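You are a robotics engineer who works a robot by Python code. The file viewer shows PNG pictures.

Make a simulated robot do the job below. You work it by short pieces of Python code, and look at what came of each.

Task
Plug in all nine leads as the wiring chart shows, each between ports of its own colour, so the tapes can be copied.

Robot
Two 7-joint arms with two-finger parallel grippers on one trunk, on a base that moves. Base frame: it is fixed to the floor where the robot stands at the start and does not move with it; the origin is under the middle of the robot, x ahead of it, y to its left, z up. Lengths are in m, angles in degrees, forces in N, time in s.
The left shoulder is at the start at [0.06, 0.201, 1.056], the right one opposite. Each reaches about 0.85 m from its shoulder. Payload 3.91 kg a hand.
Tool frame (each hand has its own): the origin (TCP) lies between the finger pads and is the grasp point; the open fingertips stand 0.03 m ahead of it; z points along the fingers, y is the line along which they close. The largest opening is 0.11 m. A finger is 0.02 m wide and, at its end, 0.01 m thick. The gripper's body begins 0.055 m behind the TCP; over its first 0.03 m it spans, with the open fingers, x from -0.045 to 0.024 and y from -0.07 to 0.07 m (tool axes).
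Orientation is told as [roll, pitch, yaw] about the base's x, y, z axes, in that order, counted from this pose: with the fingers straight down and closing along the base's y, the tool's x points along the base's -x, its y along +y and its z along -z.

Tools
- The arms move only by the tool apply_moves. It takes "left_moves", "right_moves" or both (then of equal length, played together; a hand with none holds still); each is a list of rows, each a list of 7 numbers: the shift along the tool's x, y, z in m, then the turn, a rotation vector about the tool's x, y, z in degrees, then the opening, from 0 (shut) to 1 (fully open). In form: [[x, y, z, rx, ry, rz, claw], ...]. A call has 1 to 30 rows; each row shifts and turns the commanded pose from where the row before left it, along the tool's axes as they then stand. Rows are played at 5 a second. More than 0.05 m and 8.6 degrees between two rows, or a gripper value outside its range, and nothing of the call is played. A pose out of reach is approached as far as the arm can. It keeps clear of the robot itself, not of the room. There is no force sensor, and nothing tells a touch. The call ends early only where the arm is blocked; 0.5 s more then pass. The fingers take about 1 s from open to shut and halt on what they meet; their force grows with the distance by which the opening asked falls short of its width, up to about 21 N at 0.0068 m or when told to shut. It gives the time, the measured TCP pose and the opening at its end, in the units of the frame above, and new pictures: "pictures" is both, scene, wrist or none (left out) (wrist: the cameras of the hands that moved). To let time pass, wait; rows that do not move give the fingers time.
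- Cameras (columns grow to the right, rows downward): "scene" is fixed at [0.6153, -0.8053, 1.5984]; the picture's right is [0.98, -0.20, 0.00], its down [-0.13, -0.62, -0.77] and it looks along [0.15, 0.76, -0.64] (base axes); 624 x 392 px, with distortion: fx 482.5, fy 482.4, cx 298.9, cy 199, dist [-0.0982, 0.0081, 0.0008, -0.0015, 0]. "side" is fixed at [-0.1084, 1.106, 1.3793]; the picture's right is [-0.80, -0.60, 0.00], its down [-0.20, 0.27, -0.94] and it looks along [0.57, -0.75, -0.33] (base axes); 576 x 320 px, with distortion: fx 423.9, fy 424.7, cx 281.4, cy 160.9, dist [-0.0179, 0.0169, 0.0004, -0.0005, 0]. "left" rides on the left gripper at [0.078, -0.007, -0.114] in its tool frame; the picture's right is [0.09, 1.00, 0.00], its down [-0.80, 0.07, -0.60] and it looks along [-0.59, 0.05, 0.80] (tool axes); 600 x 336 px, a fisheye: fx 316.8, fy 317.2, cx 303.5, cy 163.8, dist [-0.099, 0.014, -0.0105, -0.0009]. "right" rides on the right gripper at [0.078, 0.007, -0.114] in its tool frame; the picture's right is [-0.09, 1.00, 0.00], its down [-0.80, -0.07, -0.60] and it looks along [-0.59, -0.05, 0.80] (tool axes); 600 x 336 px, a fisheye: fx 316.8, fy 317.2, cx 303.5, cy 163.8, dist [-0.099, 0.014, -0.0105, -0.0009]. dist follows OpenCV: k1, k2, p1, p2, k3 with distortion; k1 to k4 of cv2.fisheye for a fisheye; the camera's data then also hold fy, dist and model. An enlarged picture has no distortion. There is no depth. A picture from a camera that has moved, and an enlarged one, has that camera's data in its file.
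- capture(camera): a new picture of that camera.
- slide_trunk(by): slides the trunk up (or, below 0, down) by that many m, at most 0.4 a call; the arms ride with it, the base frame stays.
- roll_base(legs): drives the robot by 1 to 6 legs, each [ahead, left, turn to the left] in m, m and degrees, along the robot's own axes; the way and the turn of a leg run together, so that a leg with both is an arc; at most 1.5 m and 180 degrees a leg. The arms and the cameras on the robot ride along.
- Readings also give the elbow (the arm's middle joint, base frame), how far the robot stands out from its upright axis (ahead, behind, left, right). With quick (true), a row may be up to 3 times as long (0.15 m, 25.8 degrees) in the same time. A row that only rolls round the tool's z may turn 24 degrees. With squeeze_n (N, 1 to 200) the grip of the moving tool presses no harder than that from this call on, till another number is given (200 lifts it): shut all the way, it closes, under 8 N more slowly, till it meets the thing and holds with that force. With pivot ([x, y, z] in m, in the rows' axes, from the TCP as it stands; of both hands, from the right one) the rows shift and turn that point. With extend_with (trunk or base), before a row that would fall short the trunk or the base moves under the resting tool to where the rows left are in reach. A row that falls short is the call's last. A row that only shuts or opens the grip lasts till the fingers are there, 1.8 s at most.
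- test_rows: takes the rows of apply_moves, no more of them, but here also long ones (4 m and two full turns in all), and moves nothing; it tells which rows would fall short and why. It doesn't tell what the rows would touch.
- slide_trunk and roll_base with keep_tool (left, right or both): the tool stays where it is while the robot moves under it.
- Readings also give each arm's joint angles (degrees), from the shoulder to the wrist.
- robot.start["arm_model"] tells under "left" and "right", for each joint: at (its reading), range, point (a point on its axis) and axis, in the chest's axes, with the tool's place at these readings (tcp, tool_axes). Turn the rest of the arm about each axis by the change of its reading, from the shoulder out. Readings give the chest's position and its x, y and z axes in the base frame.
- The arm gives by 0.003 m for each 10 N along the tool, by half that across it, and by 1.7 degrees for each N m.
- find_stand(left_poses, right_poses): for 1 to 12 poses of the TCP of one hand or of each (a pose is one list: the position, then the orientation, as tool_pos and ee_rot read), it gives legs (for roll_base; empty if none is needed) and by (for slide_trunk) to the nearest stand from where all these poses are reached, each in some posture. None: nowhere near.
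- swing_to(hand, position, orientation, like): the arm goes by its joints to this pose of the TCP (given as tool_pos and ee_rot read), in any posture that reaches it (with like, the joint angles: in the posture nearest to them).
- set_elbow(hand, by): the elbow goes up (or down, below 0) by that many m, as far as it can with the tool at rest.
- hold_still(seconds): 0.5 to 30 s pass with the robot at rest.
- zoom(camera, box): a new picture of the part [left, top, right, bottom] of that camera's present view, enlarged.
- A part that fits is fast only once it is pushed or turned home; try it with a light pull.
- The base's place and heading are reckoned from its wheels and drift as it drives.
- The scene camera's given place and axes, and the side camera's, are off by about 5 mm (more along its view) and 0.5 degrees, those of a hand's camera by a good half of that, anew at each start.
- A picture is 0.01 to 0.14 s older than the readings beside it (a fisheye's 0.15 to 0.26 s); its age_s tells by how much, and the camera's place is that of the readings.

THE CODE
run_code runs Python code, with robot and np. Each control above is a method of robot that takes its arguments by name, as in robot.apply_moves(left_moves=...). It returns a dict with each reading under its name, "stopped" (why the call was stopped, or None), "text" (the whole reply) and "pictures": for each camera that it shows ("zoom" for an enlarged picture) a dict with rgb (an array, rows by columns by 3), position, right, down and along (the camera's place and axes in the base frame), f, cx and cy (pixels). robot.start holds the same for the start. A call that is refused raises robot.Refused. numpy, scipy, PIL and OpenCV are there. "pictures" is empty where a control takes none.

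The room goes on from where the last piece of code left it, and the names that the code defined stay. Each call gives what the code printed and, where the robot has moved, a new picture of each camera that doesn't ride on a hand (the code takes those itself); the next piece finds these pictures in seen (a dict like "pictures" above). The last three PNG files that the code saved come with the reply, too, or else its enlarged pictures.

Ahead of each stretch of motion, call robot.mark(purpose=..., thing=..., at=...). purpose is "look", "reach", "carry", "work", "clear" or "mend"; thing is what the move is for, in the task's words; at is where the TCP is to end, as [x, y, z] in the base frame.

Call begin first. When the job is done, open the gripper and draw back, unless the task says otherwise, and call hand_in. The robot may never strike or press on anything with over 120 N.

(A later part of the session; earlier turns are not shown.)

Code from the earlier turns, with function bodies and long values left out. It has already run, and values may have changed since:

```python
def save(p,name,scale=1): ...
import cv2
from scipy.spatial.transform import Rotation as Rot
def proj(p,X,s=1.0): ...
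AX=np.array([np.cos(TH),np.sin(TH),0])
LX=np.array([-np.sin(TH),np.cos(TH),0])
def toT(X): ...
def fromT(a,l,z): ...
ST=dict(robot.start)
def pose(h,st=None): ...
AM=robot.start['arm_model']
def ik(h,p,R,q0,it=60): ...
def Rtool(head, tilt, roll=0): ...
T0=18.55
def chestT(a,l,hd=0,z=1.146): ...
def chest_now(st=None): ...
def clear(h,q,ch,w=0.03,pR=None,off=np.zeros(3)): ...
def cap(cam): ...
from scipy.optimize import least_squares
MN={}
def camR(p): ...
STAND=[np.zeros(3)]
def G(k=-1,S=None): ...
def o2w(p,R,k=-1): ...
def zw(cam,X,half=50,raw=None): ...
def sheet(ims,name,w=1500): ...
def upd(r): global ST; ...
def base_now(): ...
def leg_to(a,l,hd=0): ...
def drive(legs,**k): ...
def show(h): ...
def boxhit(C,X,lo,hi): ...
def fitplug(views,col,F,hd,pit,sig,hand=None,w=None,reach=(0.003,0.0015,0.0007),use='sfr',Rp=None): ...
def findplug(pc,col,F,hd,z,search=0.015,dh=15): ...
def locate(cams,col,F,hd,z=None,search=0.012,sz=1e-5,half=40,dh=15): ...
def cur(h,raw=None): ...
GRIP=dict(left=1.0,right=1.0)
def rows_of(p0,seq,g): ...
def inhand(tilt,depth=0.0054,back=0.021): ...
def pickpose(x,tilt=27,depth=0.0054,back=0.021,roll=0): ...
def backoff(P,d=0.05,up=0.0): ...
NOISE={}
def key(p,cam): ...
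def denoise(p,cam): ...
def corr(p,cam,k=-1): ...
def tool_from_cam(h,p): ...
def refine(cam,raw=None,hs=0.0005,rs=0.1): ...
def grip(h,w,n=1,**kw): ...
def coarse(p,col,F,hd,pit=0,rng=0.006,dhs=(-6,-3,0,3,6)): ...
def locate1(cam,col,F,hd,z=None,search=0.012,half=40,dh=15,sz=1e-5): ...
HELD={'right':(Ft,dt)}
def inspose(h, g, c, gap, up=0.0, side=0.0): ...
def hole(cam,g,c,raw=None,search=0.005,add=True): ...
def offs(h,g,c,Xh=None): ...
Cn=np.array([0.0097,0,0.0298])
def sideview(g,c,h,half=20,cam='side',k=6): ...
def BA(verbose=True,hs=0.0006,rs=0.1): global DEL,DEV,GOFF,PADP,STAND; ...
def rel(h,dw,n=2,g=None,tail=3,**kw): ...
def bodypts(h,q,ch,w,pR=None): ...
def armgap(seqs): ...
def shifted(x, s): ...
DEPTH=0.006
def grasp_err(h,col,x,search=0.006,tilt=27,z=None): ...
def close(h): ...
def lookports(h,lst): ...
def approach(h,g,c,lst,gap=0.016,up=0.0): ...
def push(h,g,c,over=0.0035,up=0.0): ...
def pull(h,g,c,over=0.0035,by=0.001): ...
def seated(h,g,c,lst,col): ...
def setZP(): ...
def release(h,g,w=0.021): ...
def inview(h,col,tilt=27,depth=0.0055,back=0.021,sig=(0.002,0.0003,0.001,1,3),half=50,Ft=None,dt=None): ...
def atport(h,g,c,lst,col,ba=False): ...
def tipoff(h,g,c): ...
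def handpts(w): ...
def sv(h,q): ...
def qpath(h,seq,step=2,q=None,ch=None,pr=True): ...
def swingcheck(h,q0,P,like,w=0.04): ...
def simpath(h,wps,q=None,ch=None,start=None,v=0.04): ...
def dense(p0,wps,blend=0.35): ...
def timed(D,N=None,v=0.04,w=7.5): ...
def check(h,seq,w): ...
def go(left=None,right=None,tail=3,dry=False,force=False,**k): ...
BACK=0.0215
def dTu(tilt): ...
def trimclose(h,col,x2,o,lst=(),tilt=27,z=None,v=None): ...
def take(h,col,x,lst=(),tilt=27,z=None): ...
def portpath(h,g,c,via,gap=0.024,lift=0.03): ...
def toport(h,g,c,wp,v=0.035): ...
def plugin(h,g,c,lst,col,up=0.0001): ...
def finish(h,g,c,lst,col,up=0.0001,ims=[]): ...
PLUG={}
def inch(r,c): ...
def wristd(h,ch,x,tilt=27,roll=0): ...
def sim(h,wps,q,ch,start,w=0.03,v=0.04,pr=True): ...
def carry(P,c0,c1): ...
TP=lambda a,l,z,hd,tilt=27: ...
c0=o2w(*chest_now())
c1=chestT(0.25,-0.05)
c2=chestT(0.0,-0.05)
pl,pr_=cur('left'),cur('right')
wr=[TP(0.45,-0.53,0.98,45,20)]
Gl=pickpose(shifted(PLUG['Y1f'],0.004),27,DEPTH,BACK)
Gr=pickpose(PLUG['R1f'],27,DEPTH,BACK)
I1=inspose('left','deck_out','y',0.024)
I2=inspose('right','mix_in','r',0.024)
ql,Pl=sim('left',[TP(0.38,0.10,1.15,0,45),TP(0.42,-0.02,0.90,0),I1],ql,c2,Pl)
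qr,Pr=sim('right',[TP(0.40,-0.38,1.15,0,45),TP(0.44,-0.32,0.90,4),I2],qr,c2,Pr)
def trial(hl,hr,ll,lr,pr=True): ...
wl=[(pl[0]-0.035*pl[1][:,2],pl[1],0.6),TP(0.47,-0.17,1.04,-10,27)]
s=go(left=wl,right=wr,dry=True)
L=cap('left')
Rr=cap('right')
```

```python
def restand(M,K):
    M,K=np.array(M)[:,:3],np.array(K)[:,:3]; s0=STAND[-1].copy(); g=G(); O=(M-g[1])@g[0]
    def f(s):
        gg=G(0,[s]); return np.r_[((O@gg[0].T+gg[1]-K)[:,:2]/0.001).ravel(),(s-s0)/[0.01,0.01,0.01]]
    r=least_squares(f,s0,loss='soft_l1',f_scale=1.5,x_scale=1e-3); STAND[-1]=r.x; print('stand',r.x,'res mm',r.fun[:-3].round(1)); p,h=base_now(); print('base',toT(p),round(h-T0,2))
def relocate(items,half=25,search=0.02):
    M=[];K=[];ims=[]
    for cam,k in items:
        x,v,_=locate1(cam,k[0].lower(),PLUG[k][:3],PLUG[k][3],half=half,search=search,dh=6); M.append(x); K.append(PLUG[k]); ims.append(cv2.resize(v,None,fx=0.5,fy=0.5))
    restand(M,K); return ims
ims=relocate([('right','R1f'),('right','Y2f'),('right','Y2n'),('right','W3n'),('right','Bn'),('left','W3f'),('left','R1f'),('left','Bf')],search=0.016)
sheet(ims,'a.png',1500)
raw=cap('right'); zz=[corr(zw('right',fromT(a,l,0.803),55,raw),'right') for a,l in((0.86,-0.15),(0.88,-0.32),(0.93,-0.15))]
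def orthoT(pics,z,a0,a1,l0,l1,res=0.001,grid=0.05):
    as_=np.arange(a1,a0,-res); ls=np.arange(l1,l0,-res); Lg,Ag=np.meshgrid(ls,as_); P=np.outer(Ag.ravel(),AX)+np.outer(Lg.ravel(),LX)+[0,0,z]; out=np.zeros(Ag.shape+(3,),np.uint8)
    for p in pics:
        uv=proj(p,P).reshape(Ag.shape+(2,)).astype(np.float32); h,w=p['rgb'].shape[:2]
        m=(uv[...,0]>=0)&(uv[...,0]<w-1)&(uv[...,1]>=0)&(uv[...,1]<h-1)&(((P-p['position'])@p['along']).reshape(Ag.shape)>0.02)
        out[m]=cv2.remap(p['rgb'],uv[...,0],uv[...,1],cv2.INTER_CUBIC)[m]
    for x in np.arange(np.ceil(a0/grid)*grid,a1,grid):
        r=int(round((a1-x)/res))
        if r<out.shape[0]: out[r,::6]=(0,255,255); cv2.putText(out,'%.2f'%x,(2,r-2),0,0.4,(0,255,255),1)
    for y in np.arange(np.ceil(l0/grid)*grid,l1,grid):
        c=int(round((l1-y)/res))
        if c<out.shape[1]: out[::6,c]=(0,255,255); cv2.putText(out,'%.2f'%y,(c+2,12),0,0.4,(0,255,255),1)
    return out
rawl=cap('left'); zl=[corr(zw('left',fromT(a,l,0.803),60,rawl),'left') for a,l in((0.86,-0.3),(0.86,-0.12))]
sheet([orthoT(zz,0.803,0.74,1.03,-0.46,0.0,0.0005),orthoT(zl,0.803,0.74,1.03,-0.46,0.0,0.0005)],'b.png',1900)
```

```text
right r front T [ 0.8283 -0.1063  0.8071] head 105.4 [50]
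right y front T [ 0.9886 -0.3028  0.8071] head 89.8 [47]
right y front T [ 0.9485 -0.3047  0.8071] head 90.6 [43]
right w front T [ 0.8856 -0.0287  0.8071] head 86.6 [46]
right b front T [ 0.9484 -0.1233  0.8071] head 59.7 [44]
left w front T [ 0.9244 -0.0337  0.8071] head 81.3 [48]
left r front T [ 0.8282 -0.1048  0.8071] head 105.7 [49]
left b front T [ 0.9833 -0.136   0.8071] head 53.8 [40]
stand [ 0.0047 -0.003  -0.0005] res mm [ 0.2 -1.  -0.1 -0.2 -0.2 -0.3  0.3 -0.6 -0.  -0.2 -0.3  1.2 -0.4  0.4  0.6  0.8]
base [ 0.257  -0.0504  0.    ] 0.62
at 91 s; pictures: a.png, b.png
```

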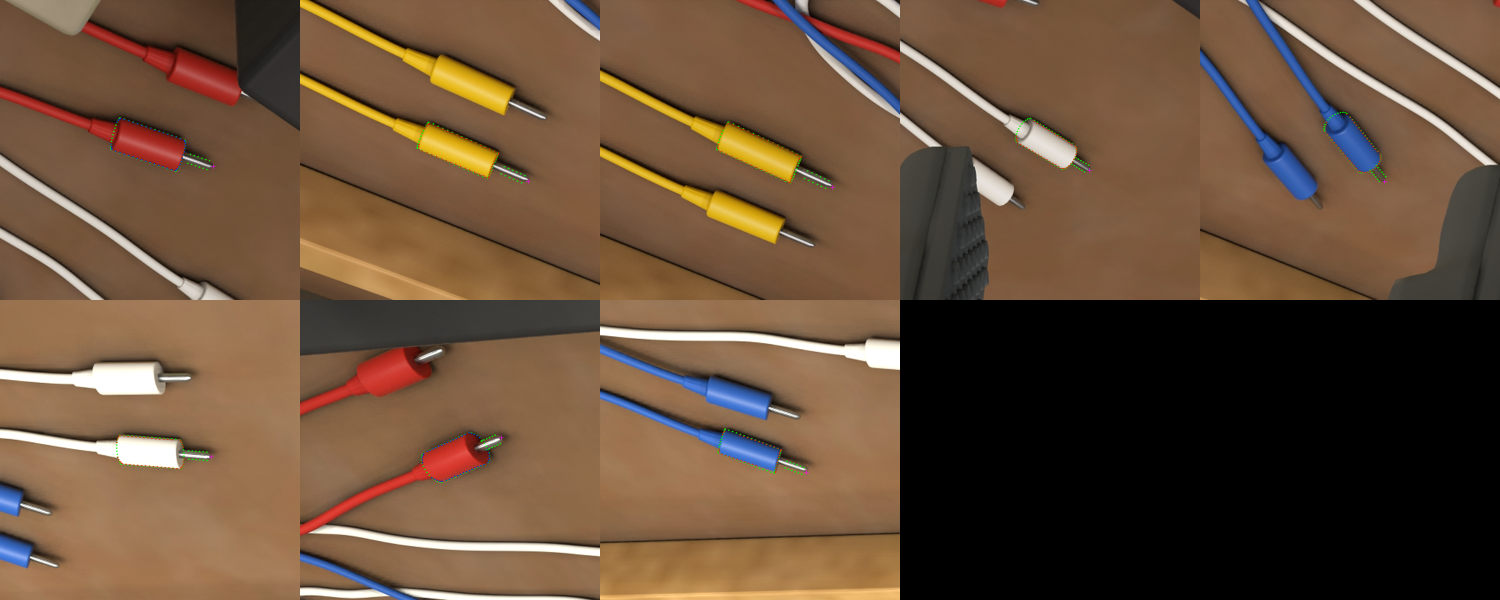

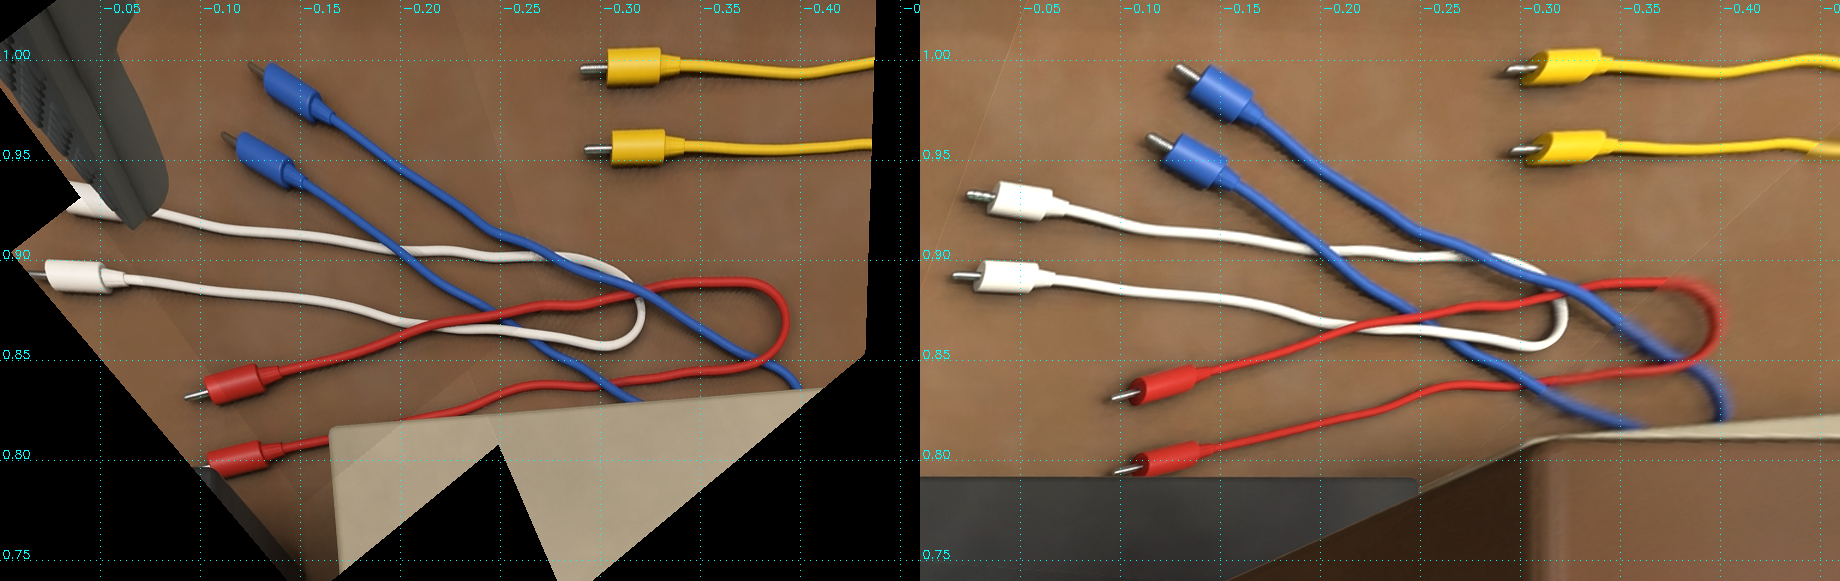

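```python
def fuse(h):
    raw=cap(h); p,R=pose(h); t=p+R@MN[h][0]; Rc=R@MN[h][1]
    n=0.5*np.r_[t-raw['position'],Rot.from_matrix(Rc@camR(raw).T).as_rotvec()]; NOISE[key(raw,h)]=n; print('fuse',h,(n[:3]*1e3).round(2),np.degrees(n[3:]).round(2))
fuse('left');fuse('right')
Gl=pickpose(shifted(PLUG['Y1f'],0.012),27,DEPTH,BACK); Gr=pickpose(PLUG['R1f'],27,DEPTH,BACK)
wl=[TP(0.815,0.16,0.99,-68),backoff(Gl,0.035)]; wr=[TP(0.84,-0.17,0.99,100),backoff(Gr,0.035)]
s=go(left=wl,right=wr,dry=True); armgap(s)
robot.mark(purpose='reach',thing='first plugs of the red and the yellow lead',at=Gr[0].round(3).tolist())
r=go(left=wl,right=wr); fuse('left');fuse('right')
xr,o,v1=grasp_err('right','r',PLUG['R1f']); xl,o,v2=grasp_err('left','y',PLUG['Y1f'],search=0.008)
L=cap('left');Rr=cap('right'); sheet([cv2.resize(x['rgb'],None,fx=1.4,fy=1.4) for x in (L,Rr)]+[v2,v1],'a.png',1700)
```

```text
fuse left [-0.14  0.74 -0.28] [-0.07 -0.08  0.06]
fuse right [-0.26 -0.2   0.23] [-0.01 -0.02 -0.05]
left rows 14 ik 0.0 q [35, 68, 41, 78, -45, 43, -60] arm 0.048 deck hand 0.014 deck
right rows 14 ik 0.0 q [10, 72, 16, 61, -12, 56, -101] arm 0.071 mix hand 0.037 mix
every row is in reach
arm gap 0.245
left rows 14 ik 0.0 q [35, 68, 41, 78, -45, 43, -60] arm 0.048 deck hand 0.014 deck
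right rows 14 ik 0.0 q [10, 72, 16, 61, -12, 56, -101] arm 0.071 mix hand 0.037 mix
left err mm [-2.3 -2.4 -0.6] deg [-0.15  0.22  0.24]
left T [0.8247 0.1359 0.8627] rpy [ -0.3 -27.  -54.6] w 0.0342 q [34.8, 67.8, 40.0, 79.2, -44.8, 42.6, -59.3] chest z 1.1445 t 94.5
right err mm [-1.3  1.6  0.4] deg [-0.27  0.04 -0.25]
right T [ 0.8425 -0.1447  0.8637] rpy [  0.2 -26.8 123.4] w 0.0339 q [10.5, 71.3, 16.4, 61.7, -12.2, 55.4, -99.7] chest z 1.1445 t 94.5
fuse left [-0.04 -0.67  0.32] [-0.    0.03  0.08]
fuse right [-0.32  0.39  0.53] [-0.    0.02 -0.05]
right r front T [ 0.8328 -0.1072  0.8071] head 105.5 [51]
right back,side,depth mm [ 34.56  -0.46 -24.91]
left y front T [0.8279 0.0952 0.8071] head -73.5 [52]
left back,side,depth mm [ 35.46  -8.63 -24.36]
at 94 s; pictures: scene, side, a.png
```

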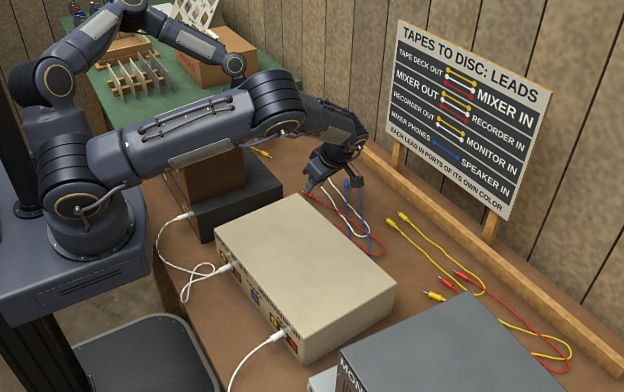

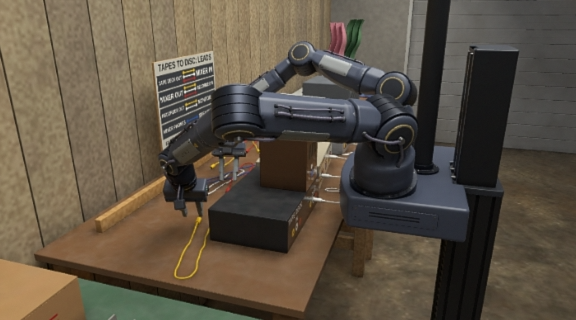

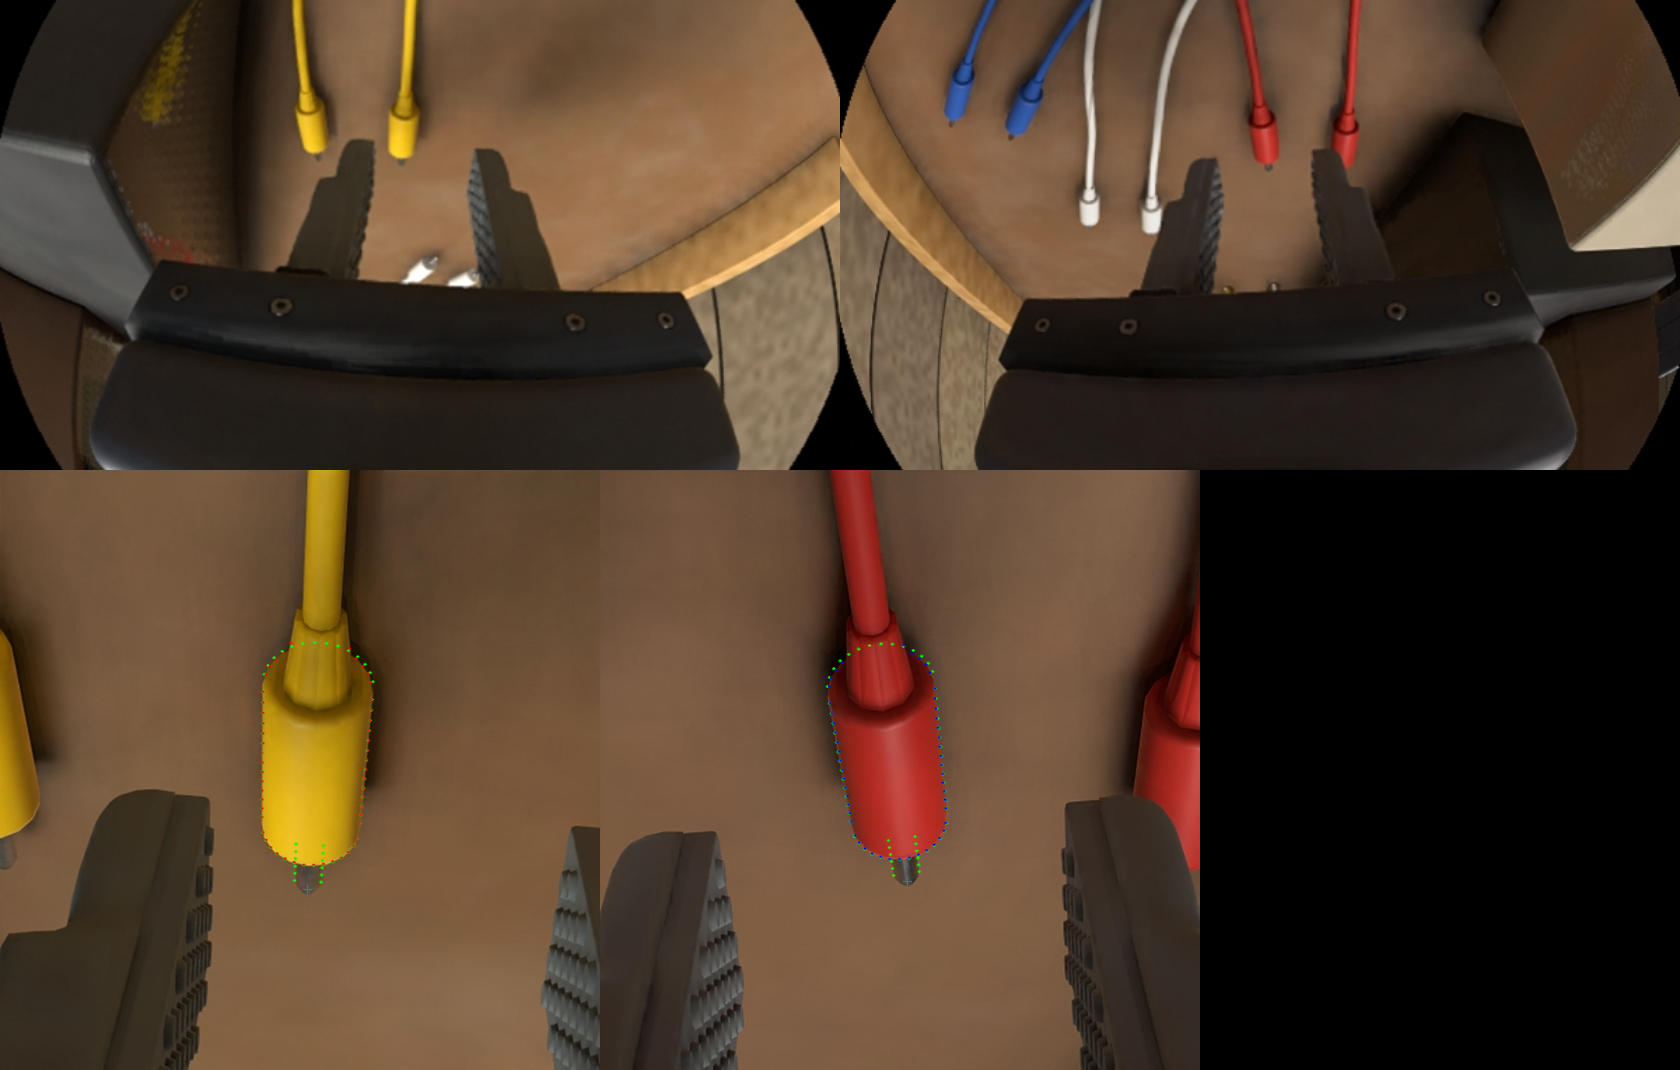

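```python
ZF=0.8064
xr,o,v1=grasp_err('right','r',xr,z=ZF); xl,o,v2=grasp_err('left','y',xl,z=ZF)
Gl=pickpose(shifted(xl,0.005),27,DEPTH,BACK+0.0005); Gr=pickpose(xr,27,DEPTH,BACK)
r=go(left=[Gl],right=[Gr],v=0.015); fuse('left');fuse('right')
xr,orr,v1=grasp_err('right','r',xr,z=ZF); xl,ol,v2=grasp_err('left','y',xl,z=ZF)
sheet([v2,v1],'a.png',1700)
```

```text
right r front T [ 0.8325 -0.1061  0.8064] head 105.6 [51]
right back,side,depth mm [ 35.77  -0.42 -25.65]
left y front T [0.8281 0.0942 0.8064] head -73.6 [50]
left back,side,depth mm [ 36.49  -8.67 -25.11]
left rows 5 ik 0.0001 q [33, 72, 38, 78, -47, 39, -59] arm 0.026 deck hand 0.007 deck
right rows 5 ik 0.0001 q [10, 76, 16, 60, -13, 53, -101] arm 0.053 mix hand 0.026 table
left err mm [1.8 1.4 0.2] deg [-0.01 -0.33  0.11]
left T [0.8275 0.1222 0.8316] rpy [  0.3 -27.2 -55. ] w 0.0342 q [33.0, 71.7, 37.7, 77.6, -46.4, 39.1, -58.7] chest z 1.1445 t 96.1
right err mm [ 1.1 -0.1  0.4] deg [0.08 0.06 0.36]
right T [ 0.8405 -0.1319  0.8318] rpy [  0.  -27.1 124.5] w 0.0339 q [10.3, 75.8, 16.3, 59.5, -12.8, 53.5, -101.0] chest z 1.1445 t 96.1
fuse left [ 0.   -0.22 -0.62] [-0.08  0.01 -0.01]
fuse right [0.01 0.39 0.15] [-0.03 -0.03 -0.03]
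right r front T [ 0.8327 -0.1058  0.8064] head 105.5 [52]
right back,side,depth mm [22.61  0.04  5.56]
left y front T [0.828  0.0946 0.8064] head -73.4 [53]
left back,side,depth mm [21.86 -7.76  5.23]
at 96 s; pictures: scene, side, a.png
```

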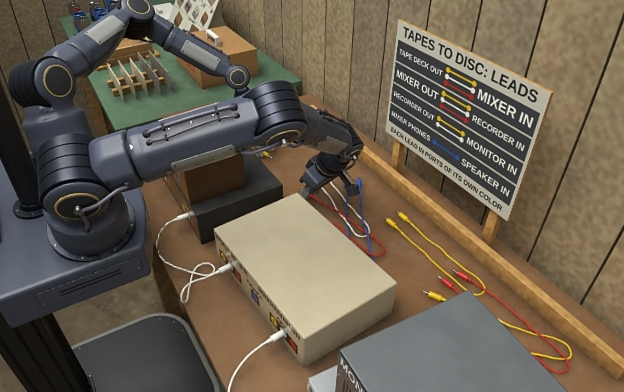

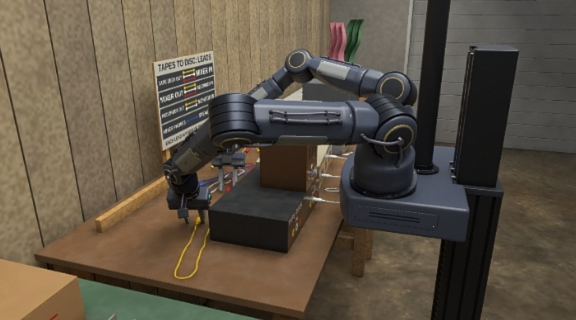

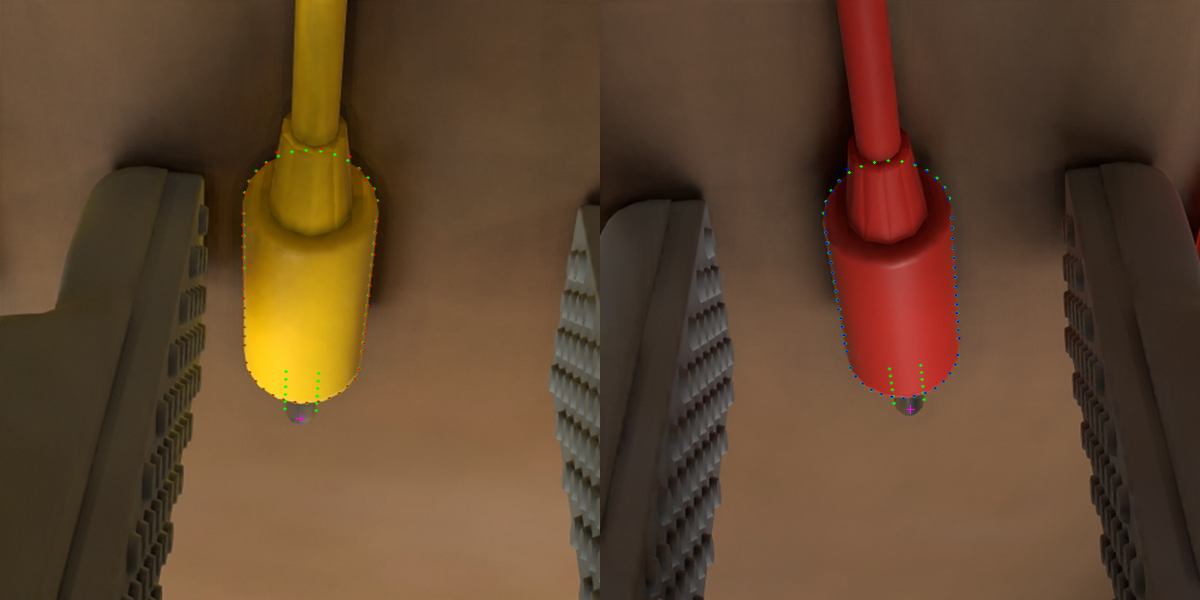

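```python
r=upd(robot.apply_moves(left_moves=[[0.]*7]*3,right_moves=[[0.]*7]*3)); GRIP.update(left=0.,right=0.); print(ST['left_grip_width'],ST['right_grip_width'])
def held(h,col,o,tilt=27):
    dT,uT=dTu(tilt); dep=min(o[2],0.0060); bk=o[0]-(dep-o[2])*1.6
    Ft,dt,v2=inview(h,col,tilt=tilt,depth=dep,back=bk,sig=(0.003,0.0003,0.0003,1,0.7)); HELD[h]=(Ft,dt)
    print('held back,depth',round((Ft-Cn)@dT*1e3,1),round((Ft-Cn)@uT*1e3,1)); return v2
vs=[held('left','y',ol),held('right','r',orr)]; sheet(vs,'a.png')
pl,pr_=cur('left'),cur('right')
wl=[(pl[0]+[0,0,0.08]+0.01*AX,pl[1]),TP(0.88,0.17,1.17,-40,52)]; wr=[(pr_[0]+[0,0,0.08]+0.005*AX,pr_[1]),TP(0.89,-0.22,1.17,60,52)]
s=go(left=wl,right=wr,v=0.035,dry=True); qpath('left',s['left'],4); qpath('right',s['right'],4)
robot.mark(purpose='carry',thing='lift the red and the yellow lead out from behind the devices',at=wr[-1][0].round(3).tolist())
r=go(left=wl,right=wr,v=0.035)
save(robot.zoom(camera='scene',box=[230,60,470,300])['pictures']['zoom'],'b.png',1.8); save(robot.zoom(camera='side',box=[130,70,330,290])['pictures']['zoom'],'c.png',1.8)
```

```text
0.0112 0.0111
left in hand: dF(along,side,up) mm [ 0.69 -0.22 -0.07] dyaw 0.15 dpitch 0.11 [37]
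held back,depth 22.5 5.2
right in hand: dF(along,side,up) mm [ 0.1   0.05 -0.21] dyaw -0.21 dpitch -0.34 [39]
held back,depth 22.7 5.3
left rows 13 ik 0.0 q [43, 39, 57, 84, -25, 35, -36] arm 0.035 deck hand 0.012 deck
right rows 13 ik 0.0001 q [22, 38, 27, 72, 14, 50, -75] arm 0.059 mix hand 0.036 mix
every row is in reach
0 [33, 71, 38, 78, -46, 40, -59] 0.0 sv 0.076
4 [34, 59, 45, 81, -39, 45, -55] 0.0 sv 0.083
8 [41, 47, 53, 84, -31, 39, -45] 0.0 sv 0.086
12 [43, 39, 57, 84, -25, 35, -36] 0.0 sv 0.086
0 [10, 75, 16, 60, -13, 54, -101] 0.0001 sv 0.076
4 [11, 62, 20, 65, -8, 59, -95] 0.0 sv 0.081
8 [19, 47, 25, 71, 5, 54, -85] 0.0 sv 0.085
12 [22, 38, 27, 72, 14, 50, -75] 0.0 sv 0.081
left rows 13 ik 0.0 q [43, 39, 57, 84, -25, 35, -36] arm 0.035 deck hand 0.012 deck
right rows 13 ik 0.0001 q [22, 38, 27, 72, 14, 50, -75] arm 0.059 mix hand 0.036 mix
left err mm [ 1.7  0.4 -2.7] deg [ 0.36  0.07 -0.19]
left T [0.8817 0.1699 1.1673] rpy [  0.5 -51.8 -22. ] w 0.0112 q [43.1, 39.5, 58.0, 83.5, -26.1, 35.1, -35.3] chest z 1.1424 t 100.8
right err mm [-0.1  1.1  0.9] deg [ 0.06 -0.2  -0.12]
right T [ 0.8903 -0.2189  1.1709] rpy [ -0.3 -52.1  78.7] w 0.0112 q [22.3, 37.5, 27.6, 71.9, 13.5, 50.2, -74.1] chest z 1.1424 t 100.8
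at 102 s; pictures: scene, side, a.png, b.png, c.png
```

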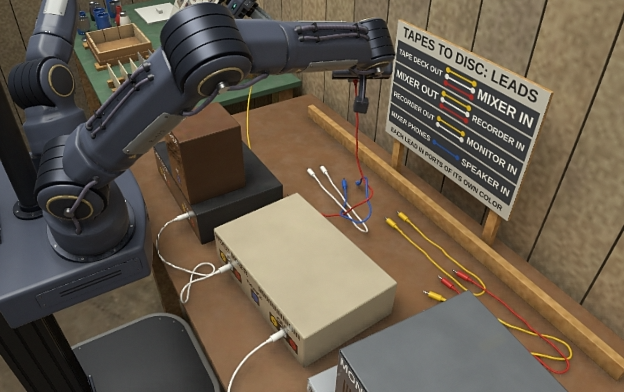

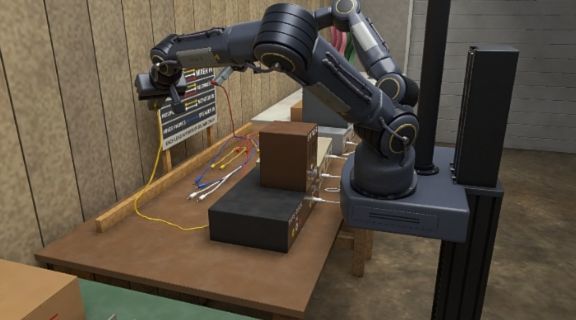

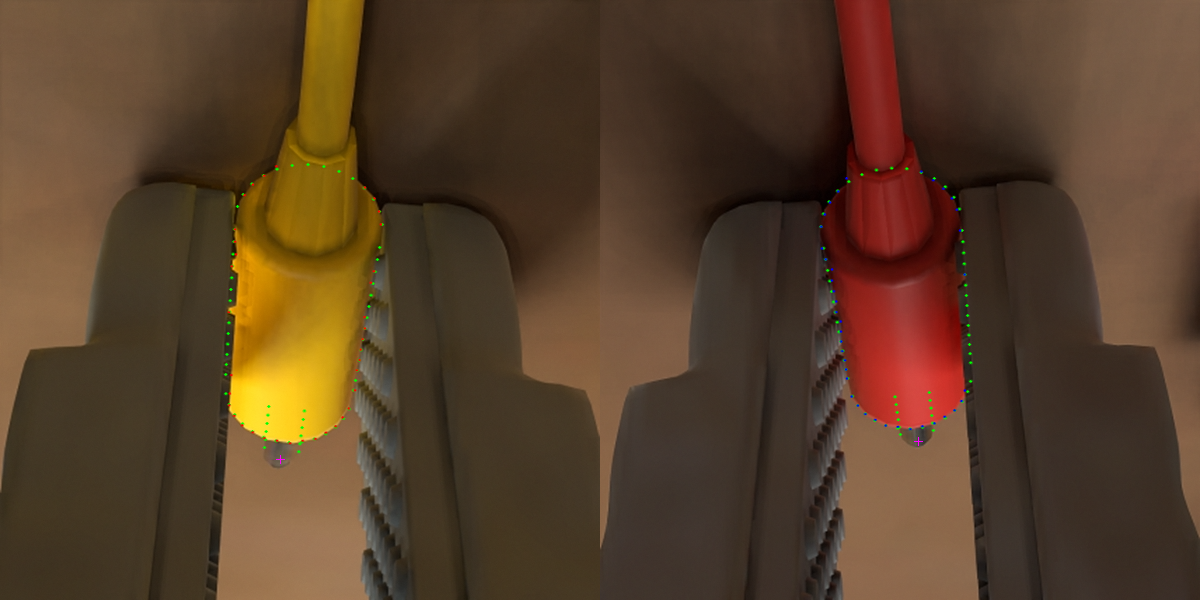

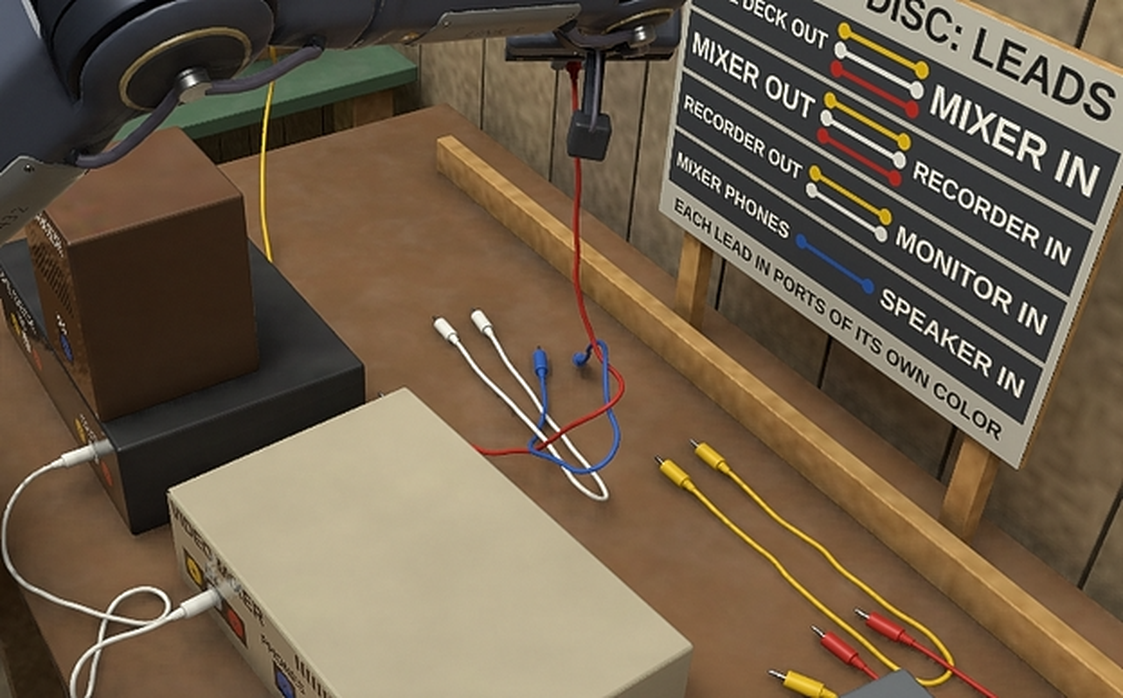

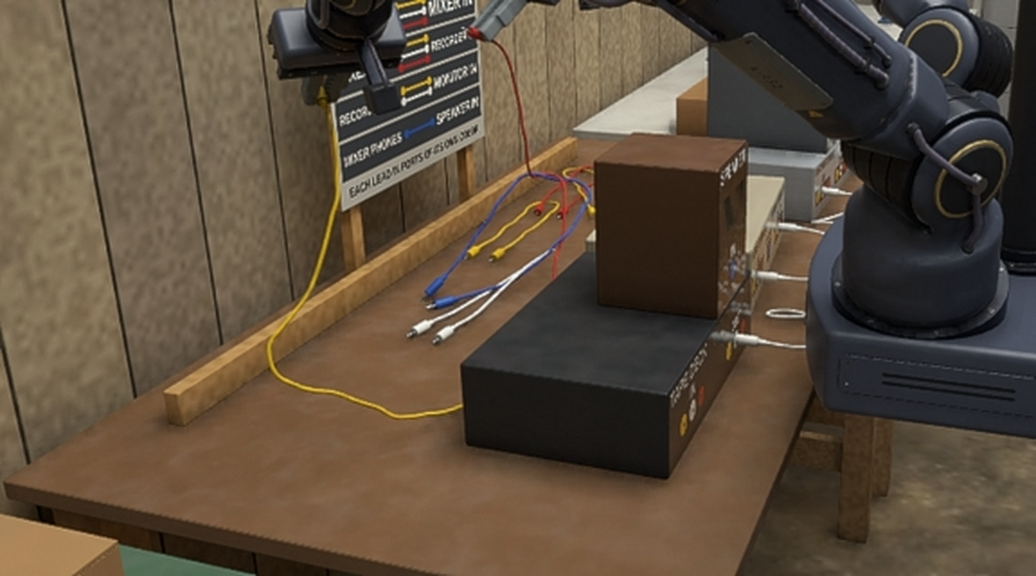

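```python
wl=[TP(0.93,0.14,1.37,-15,78)]; wr=[TP(0.92,-0.28,1.37,28,78)]
s=go(left=wl,right=wr,v=0.03,dry=True); qpath('left',s['left'],4); qpath('right',s['right'],4)
robot.mark(purpose='carry',thing='lift the red and the yellow lead free',at=wr[-1][0].round(3).tolist())
r=go(left=wl,right=wr,v=0.03)
save(robot.zoom(camera='scene',box=[230,40,470,280])['pictures']['zoom'],'b.png',1.8); save(robot.zoom(camera='side',box=[130,50,330,270])['pictures']['zoom'],'c.png',1.8)
```

```text
left rows 10 ik 0.0001 q [9, 22, 23, 78, -34, 9, 7] arm 0.204 spk hand 0.22 chart
right rows 10 ik 0.0001 q [26, 22, 33, 74, 29, 24, -64] arm 0.201 spk hand 0.182 chart
every row is in reach
0 [43, 39, 58, 83, -26, 34, -35] 0.0 sv 0.085
4 [36, 30, 53, 83, -26, 21, -20] 0.0 sv 0.061
8 [12, 22, 27, 79, -33, 10, 4] 0.0 sv 0.031
9 [9, 22, 23, 78, -34, 9, 7] 0.0 sv 0.029
0 [23, 37, 28, 72, 14, 49, -74] 0.0001 sv 0.08
4 [26, 29, 32, 75, 23, 38, -70] 0.0 sv 0.068
8 [26, 23, 33, 74, 29, 25, -64] 0.0 sv 0.049
9 [26, 22, 33, 74, 29, 24, -64] 0.0 sv 0.047
left rows 10 ik 0.0001 q [9, 22, 23, 78, -34, 9, 7] arm 0.204 spk hand 0.22 chart
right rows 10 ik 0.0001 q [26, 22, 33, 74, 29, 24, -64] arm 0.201 spk hand 0.182 chart
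left err mm [ 1.9 -2.1 -0.3] deg [-0.24  0.18  0.24]
left T [0.9312 0.1374 1.3697] rpy [ -1.1 -77.8   4.9] w 0.0112 q [6.3, 21.9, 20.9, 78.1, -33.6, 9.1, 6.8] chest z 1.1424 t 104.5
right err mm [-1.  -1.9 -0.6] deg [-0.12  0.17  0.02]
right T [ 0.9184 -0.2814  1.3694] rpy [  0.2 -77.8  46.4] w 0.0112 q [26.4, 21.9, 33.1, 73.9, 29.2, 24.4, -63.3] chest z 1.1424 t 104.5
at 106 s; pictures: scene, side, b.png, c.png
```

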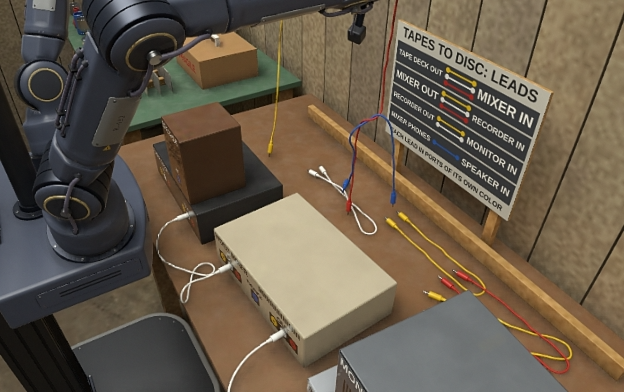

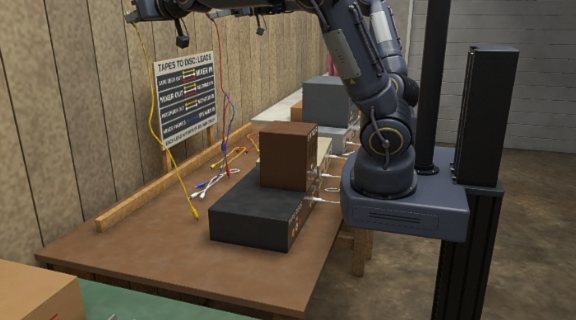

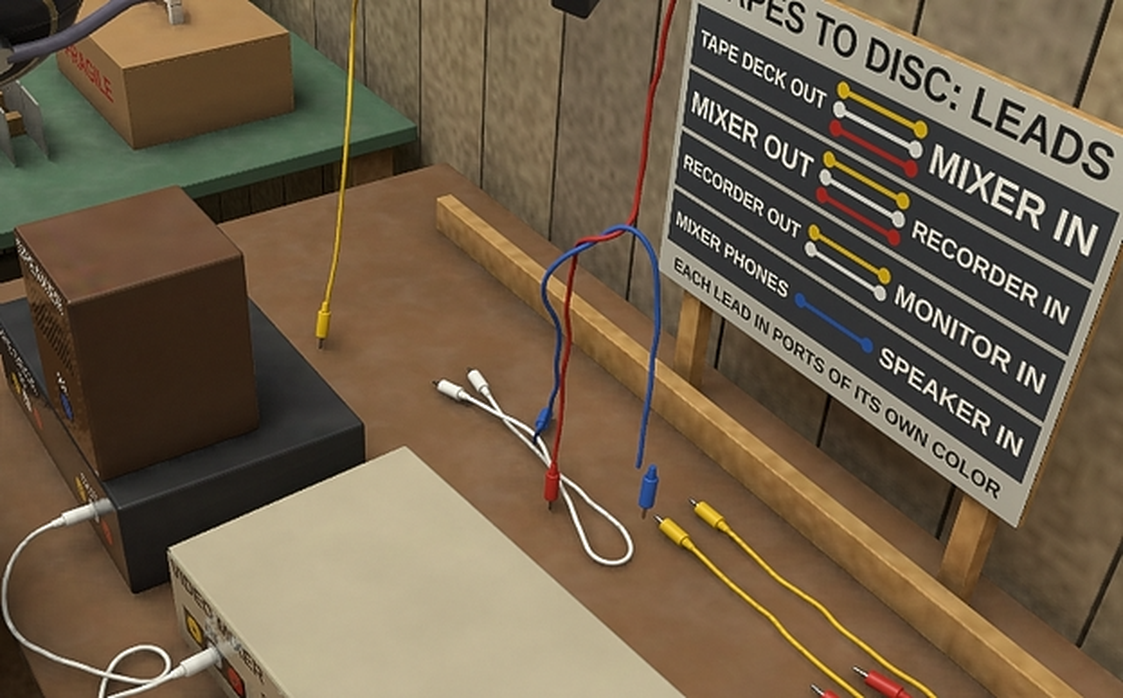

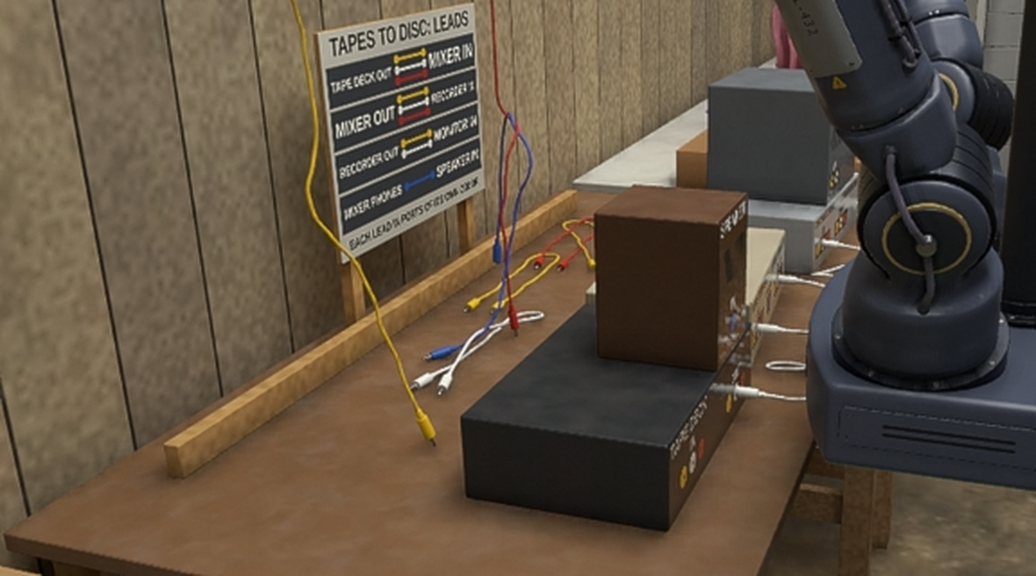

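```python
r=upd(robot.hold_still(seconds=2.0))
zS=corr(robot.zoom(camera='scene',box=[310,90,430,230])['pictures']['zoom'],'scene'); zD=corr(robot.zoom(camera='side',box=[170,70,280,200])['pictures']['zoom'],'side')
save(zS,'b.png',2.2); save(zD,'c.png',2.2)
L=cap('left');Rr=cap('right'); sheet([cv2.resize(x['rgb'],None,fx=1.4,fy=1.4) for x in (L,Rr)],'a.png',1700)
```

```text
at 110 s; pictures: scene, side, b.png, c.png, a.png
```

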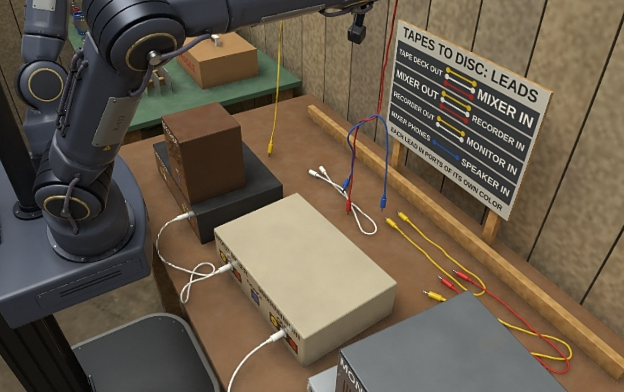

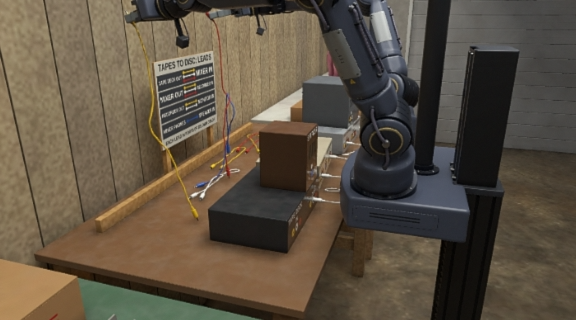

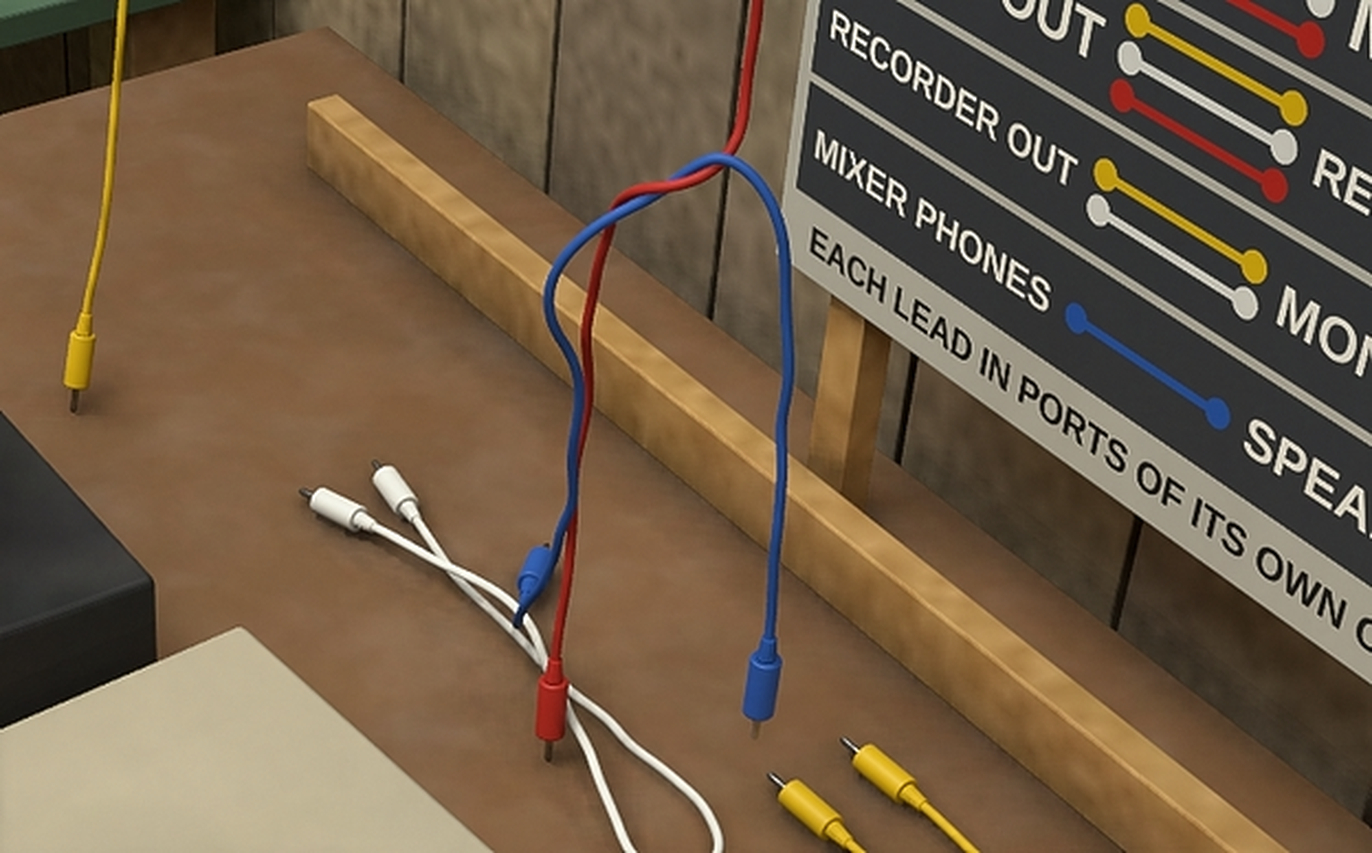

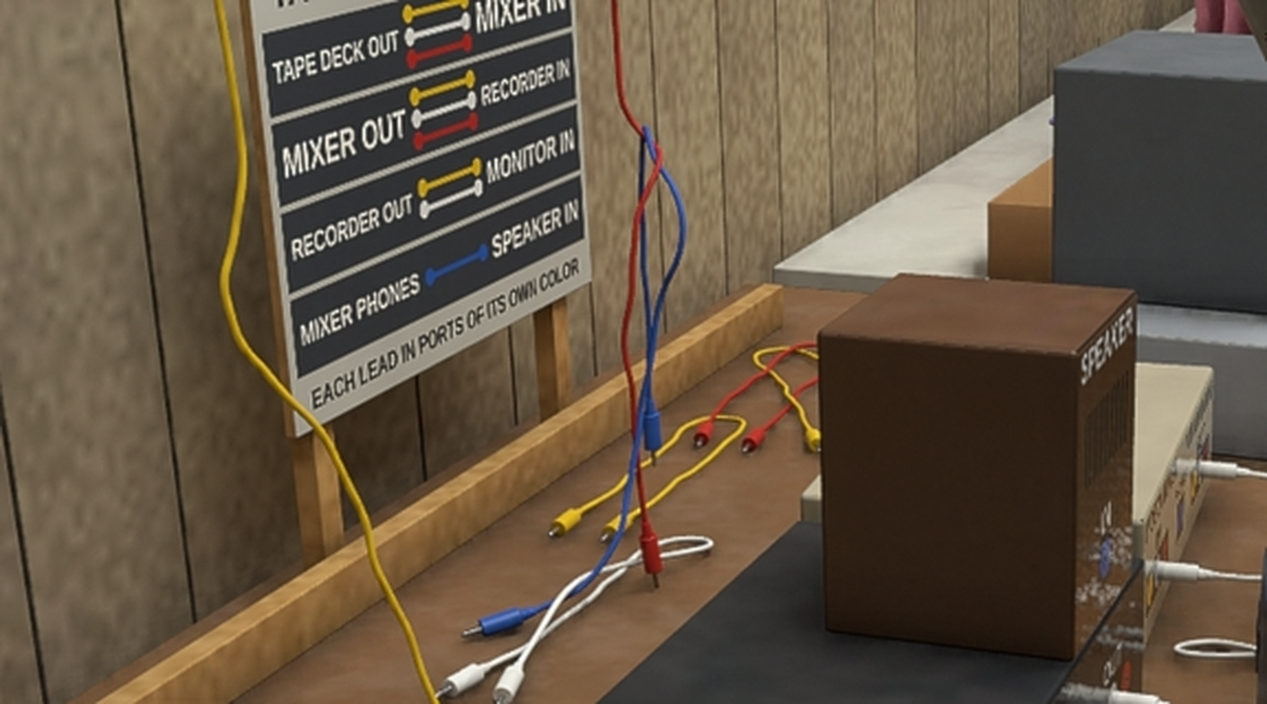

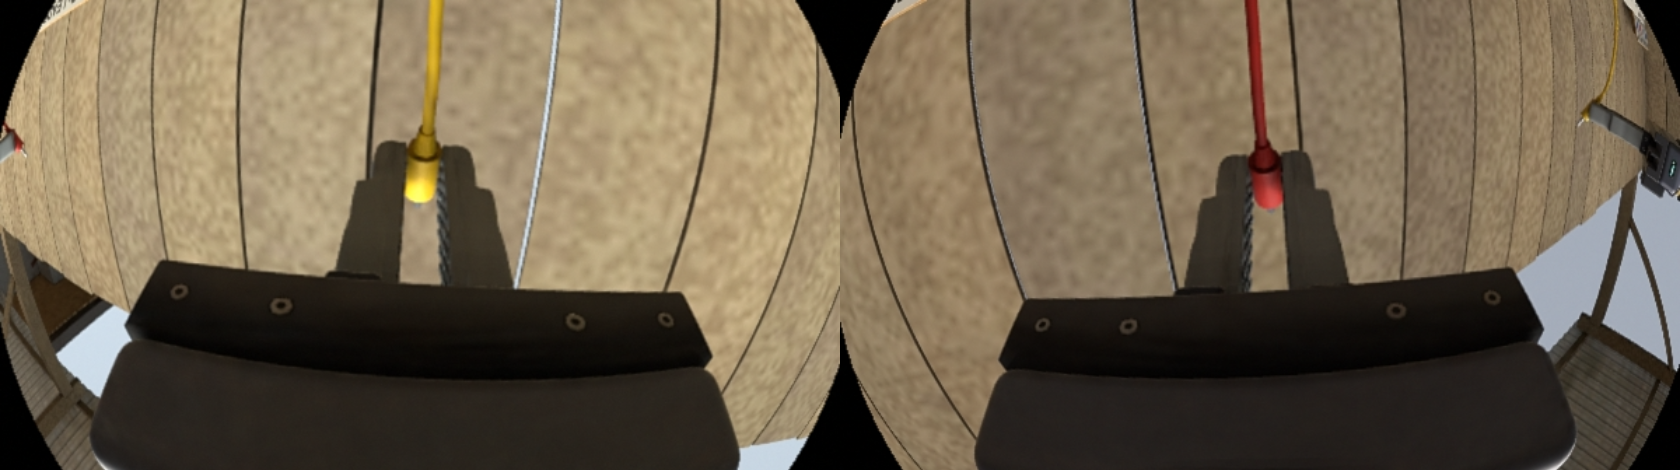

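```python
wl=[TP(0.96,0.125,1.52,0,95)]; wr=[TP(0.96,-0.36,1.52,5,93)]
s=go(left=wl,right=wr,v=0.035,dry=True); qpath('left',s['left'],2); qpath('right',s['right'],2)
robot.mark(purpose='carry',thing='lift the red and the yellow lead free',at=wr[-1][0].round(3).tolist())
r=go(left=wl,right=wr,v=0.035); r=upd(robot.hold_still(seconds=1.5))
zS=corr(robot.zoom(camera='scene',box=[250,0,480,260])['pictures']['zoom'],'scene'); zD=corr(robot.zoom(camera='side',box=[150,20,300,220])['pictures']['zoom'],'side')
save(zS,'b.png',2); save(zD,'c.png',2)
```

```text
left rows 7 ik 0.0 q [-39, 31, -39, 57, -44, 6, 42] arm 0.204 spk hand 0.199 wall
right rows 7 ik 0.0001 q [2, 24, 4, 51, 13, 14, -35] arm 0.202 spk hand 0.197 wall
every row is in reach
0 [3, 22, 17, 77, -35, 9, 9] 0.0 sv 0.028
2 [-17, 22, -6, 71, -41, 6, 24] 0.0 sv 0.023
4 [-34, 27, -30, 63, -44, 5, 37] 0.0 sv 0.025
6 [-39, 31, -39, 57, -44, 6, 42] 0.0 sv 0.027
0 [26, 22, 32, 73, 29, 24, -62] 0.0 sv 0.046
2 [20, 21, 26, 67, 25, 19, -55] 0.0001 sv 0.04
4 [9, 22, 14, 58, 18, 15, -43] 0.0001 sv 0.037
6 [2, 24, 4, 51, 13, 14, -35] 0.0 sv 0.037
left rows 7 ik 0.0 q [-39, 31, -39, 57, -44, 6, 42] arm 0.204 spk hand 0.199 wall
right rows 7 ik 0.0001 q [2, 24, 4, 51, 13, 14, -35] arm 0.202 spk hand 0.197 wall
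left err mm [-2.2  2.7  0.8] deg [ 0.04 -0.09 -0.38]
left T [0.9588 0.1283 1.5208] rpy [ 179.9  -84.9 -161.7] w 0.0112 q [-39.9, 30.9, -39.5, 57.6, -40.5, 5.1, 39.1] chest z 1.1424 t 113.2
right err mm [-1.9  2.7  0. ] deg [ 0.18 -0.14 -0.38]
right T [ 0.959  -0.3568  1.52  ] rpy [ 178.1  -86.8 -154.9] w 0.0112 q [1.5, 23.5, 4.1, 51.9, 12.7, 13.3, -33.8] chest z 1.1424 t 113.2
at 116 s; pictures: scene, side, b.png, c.png
```

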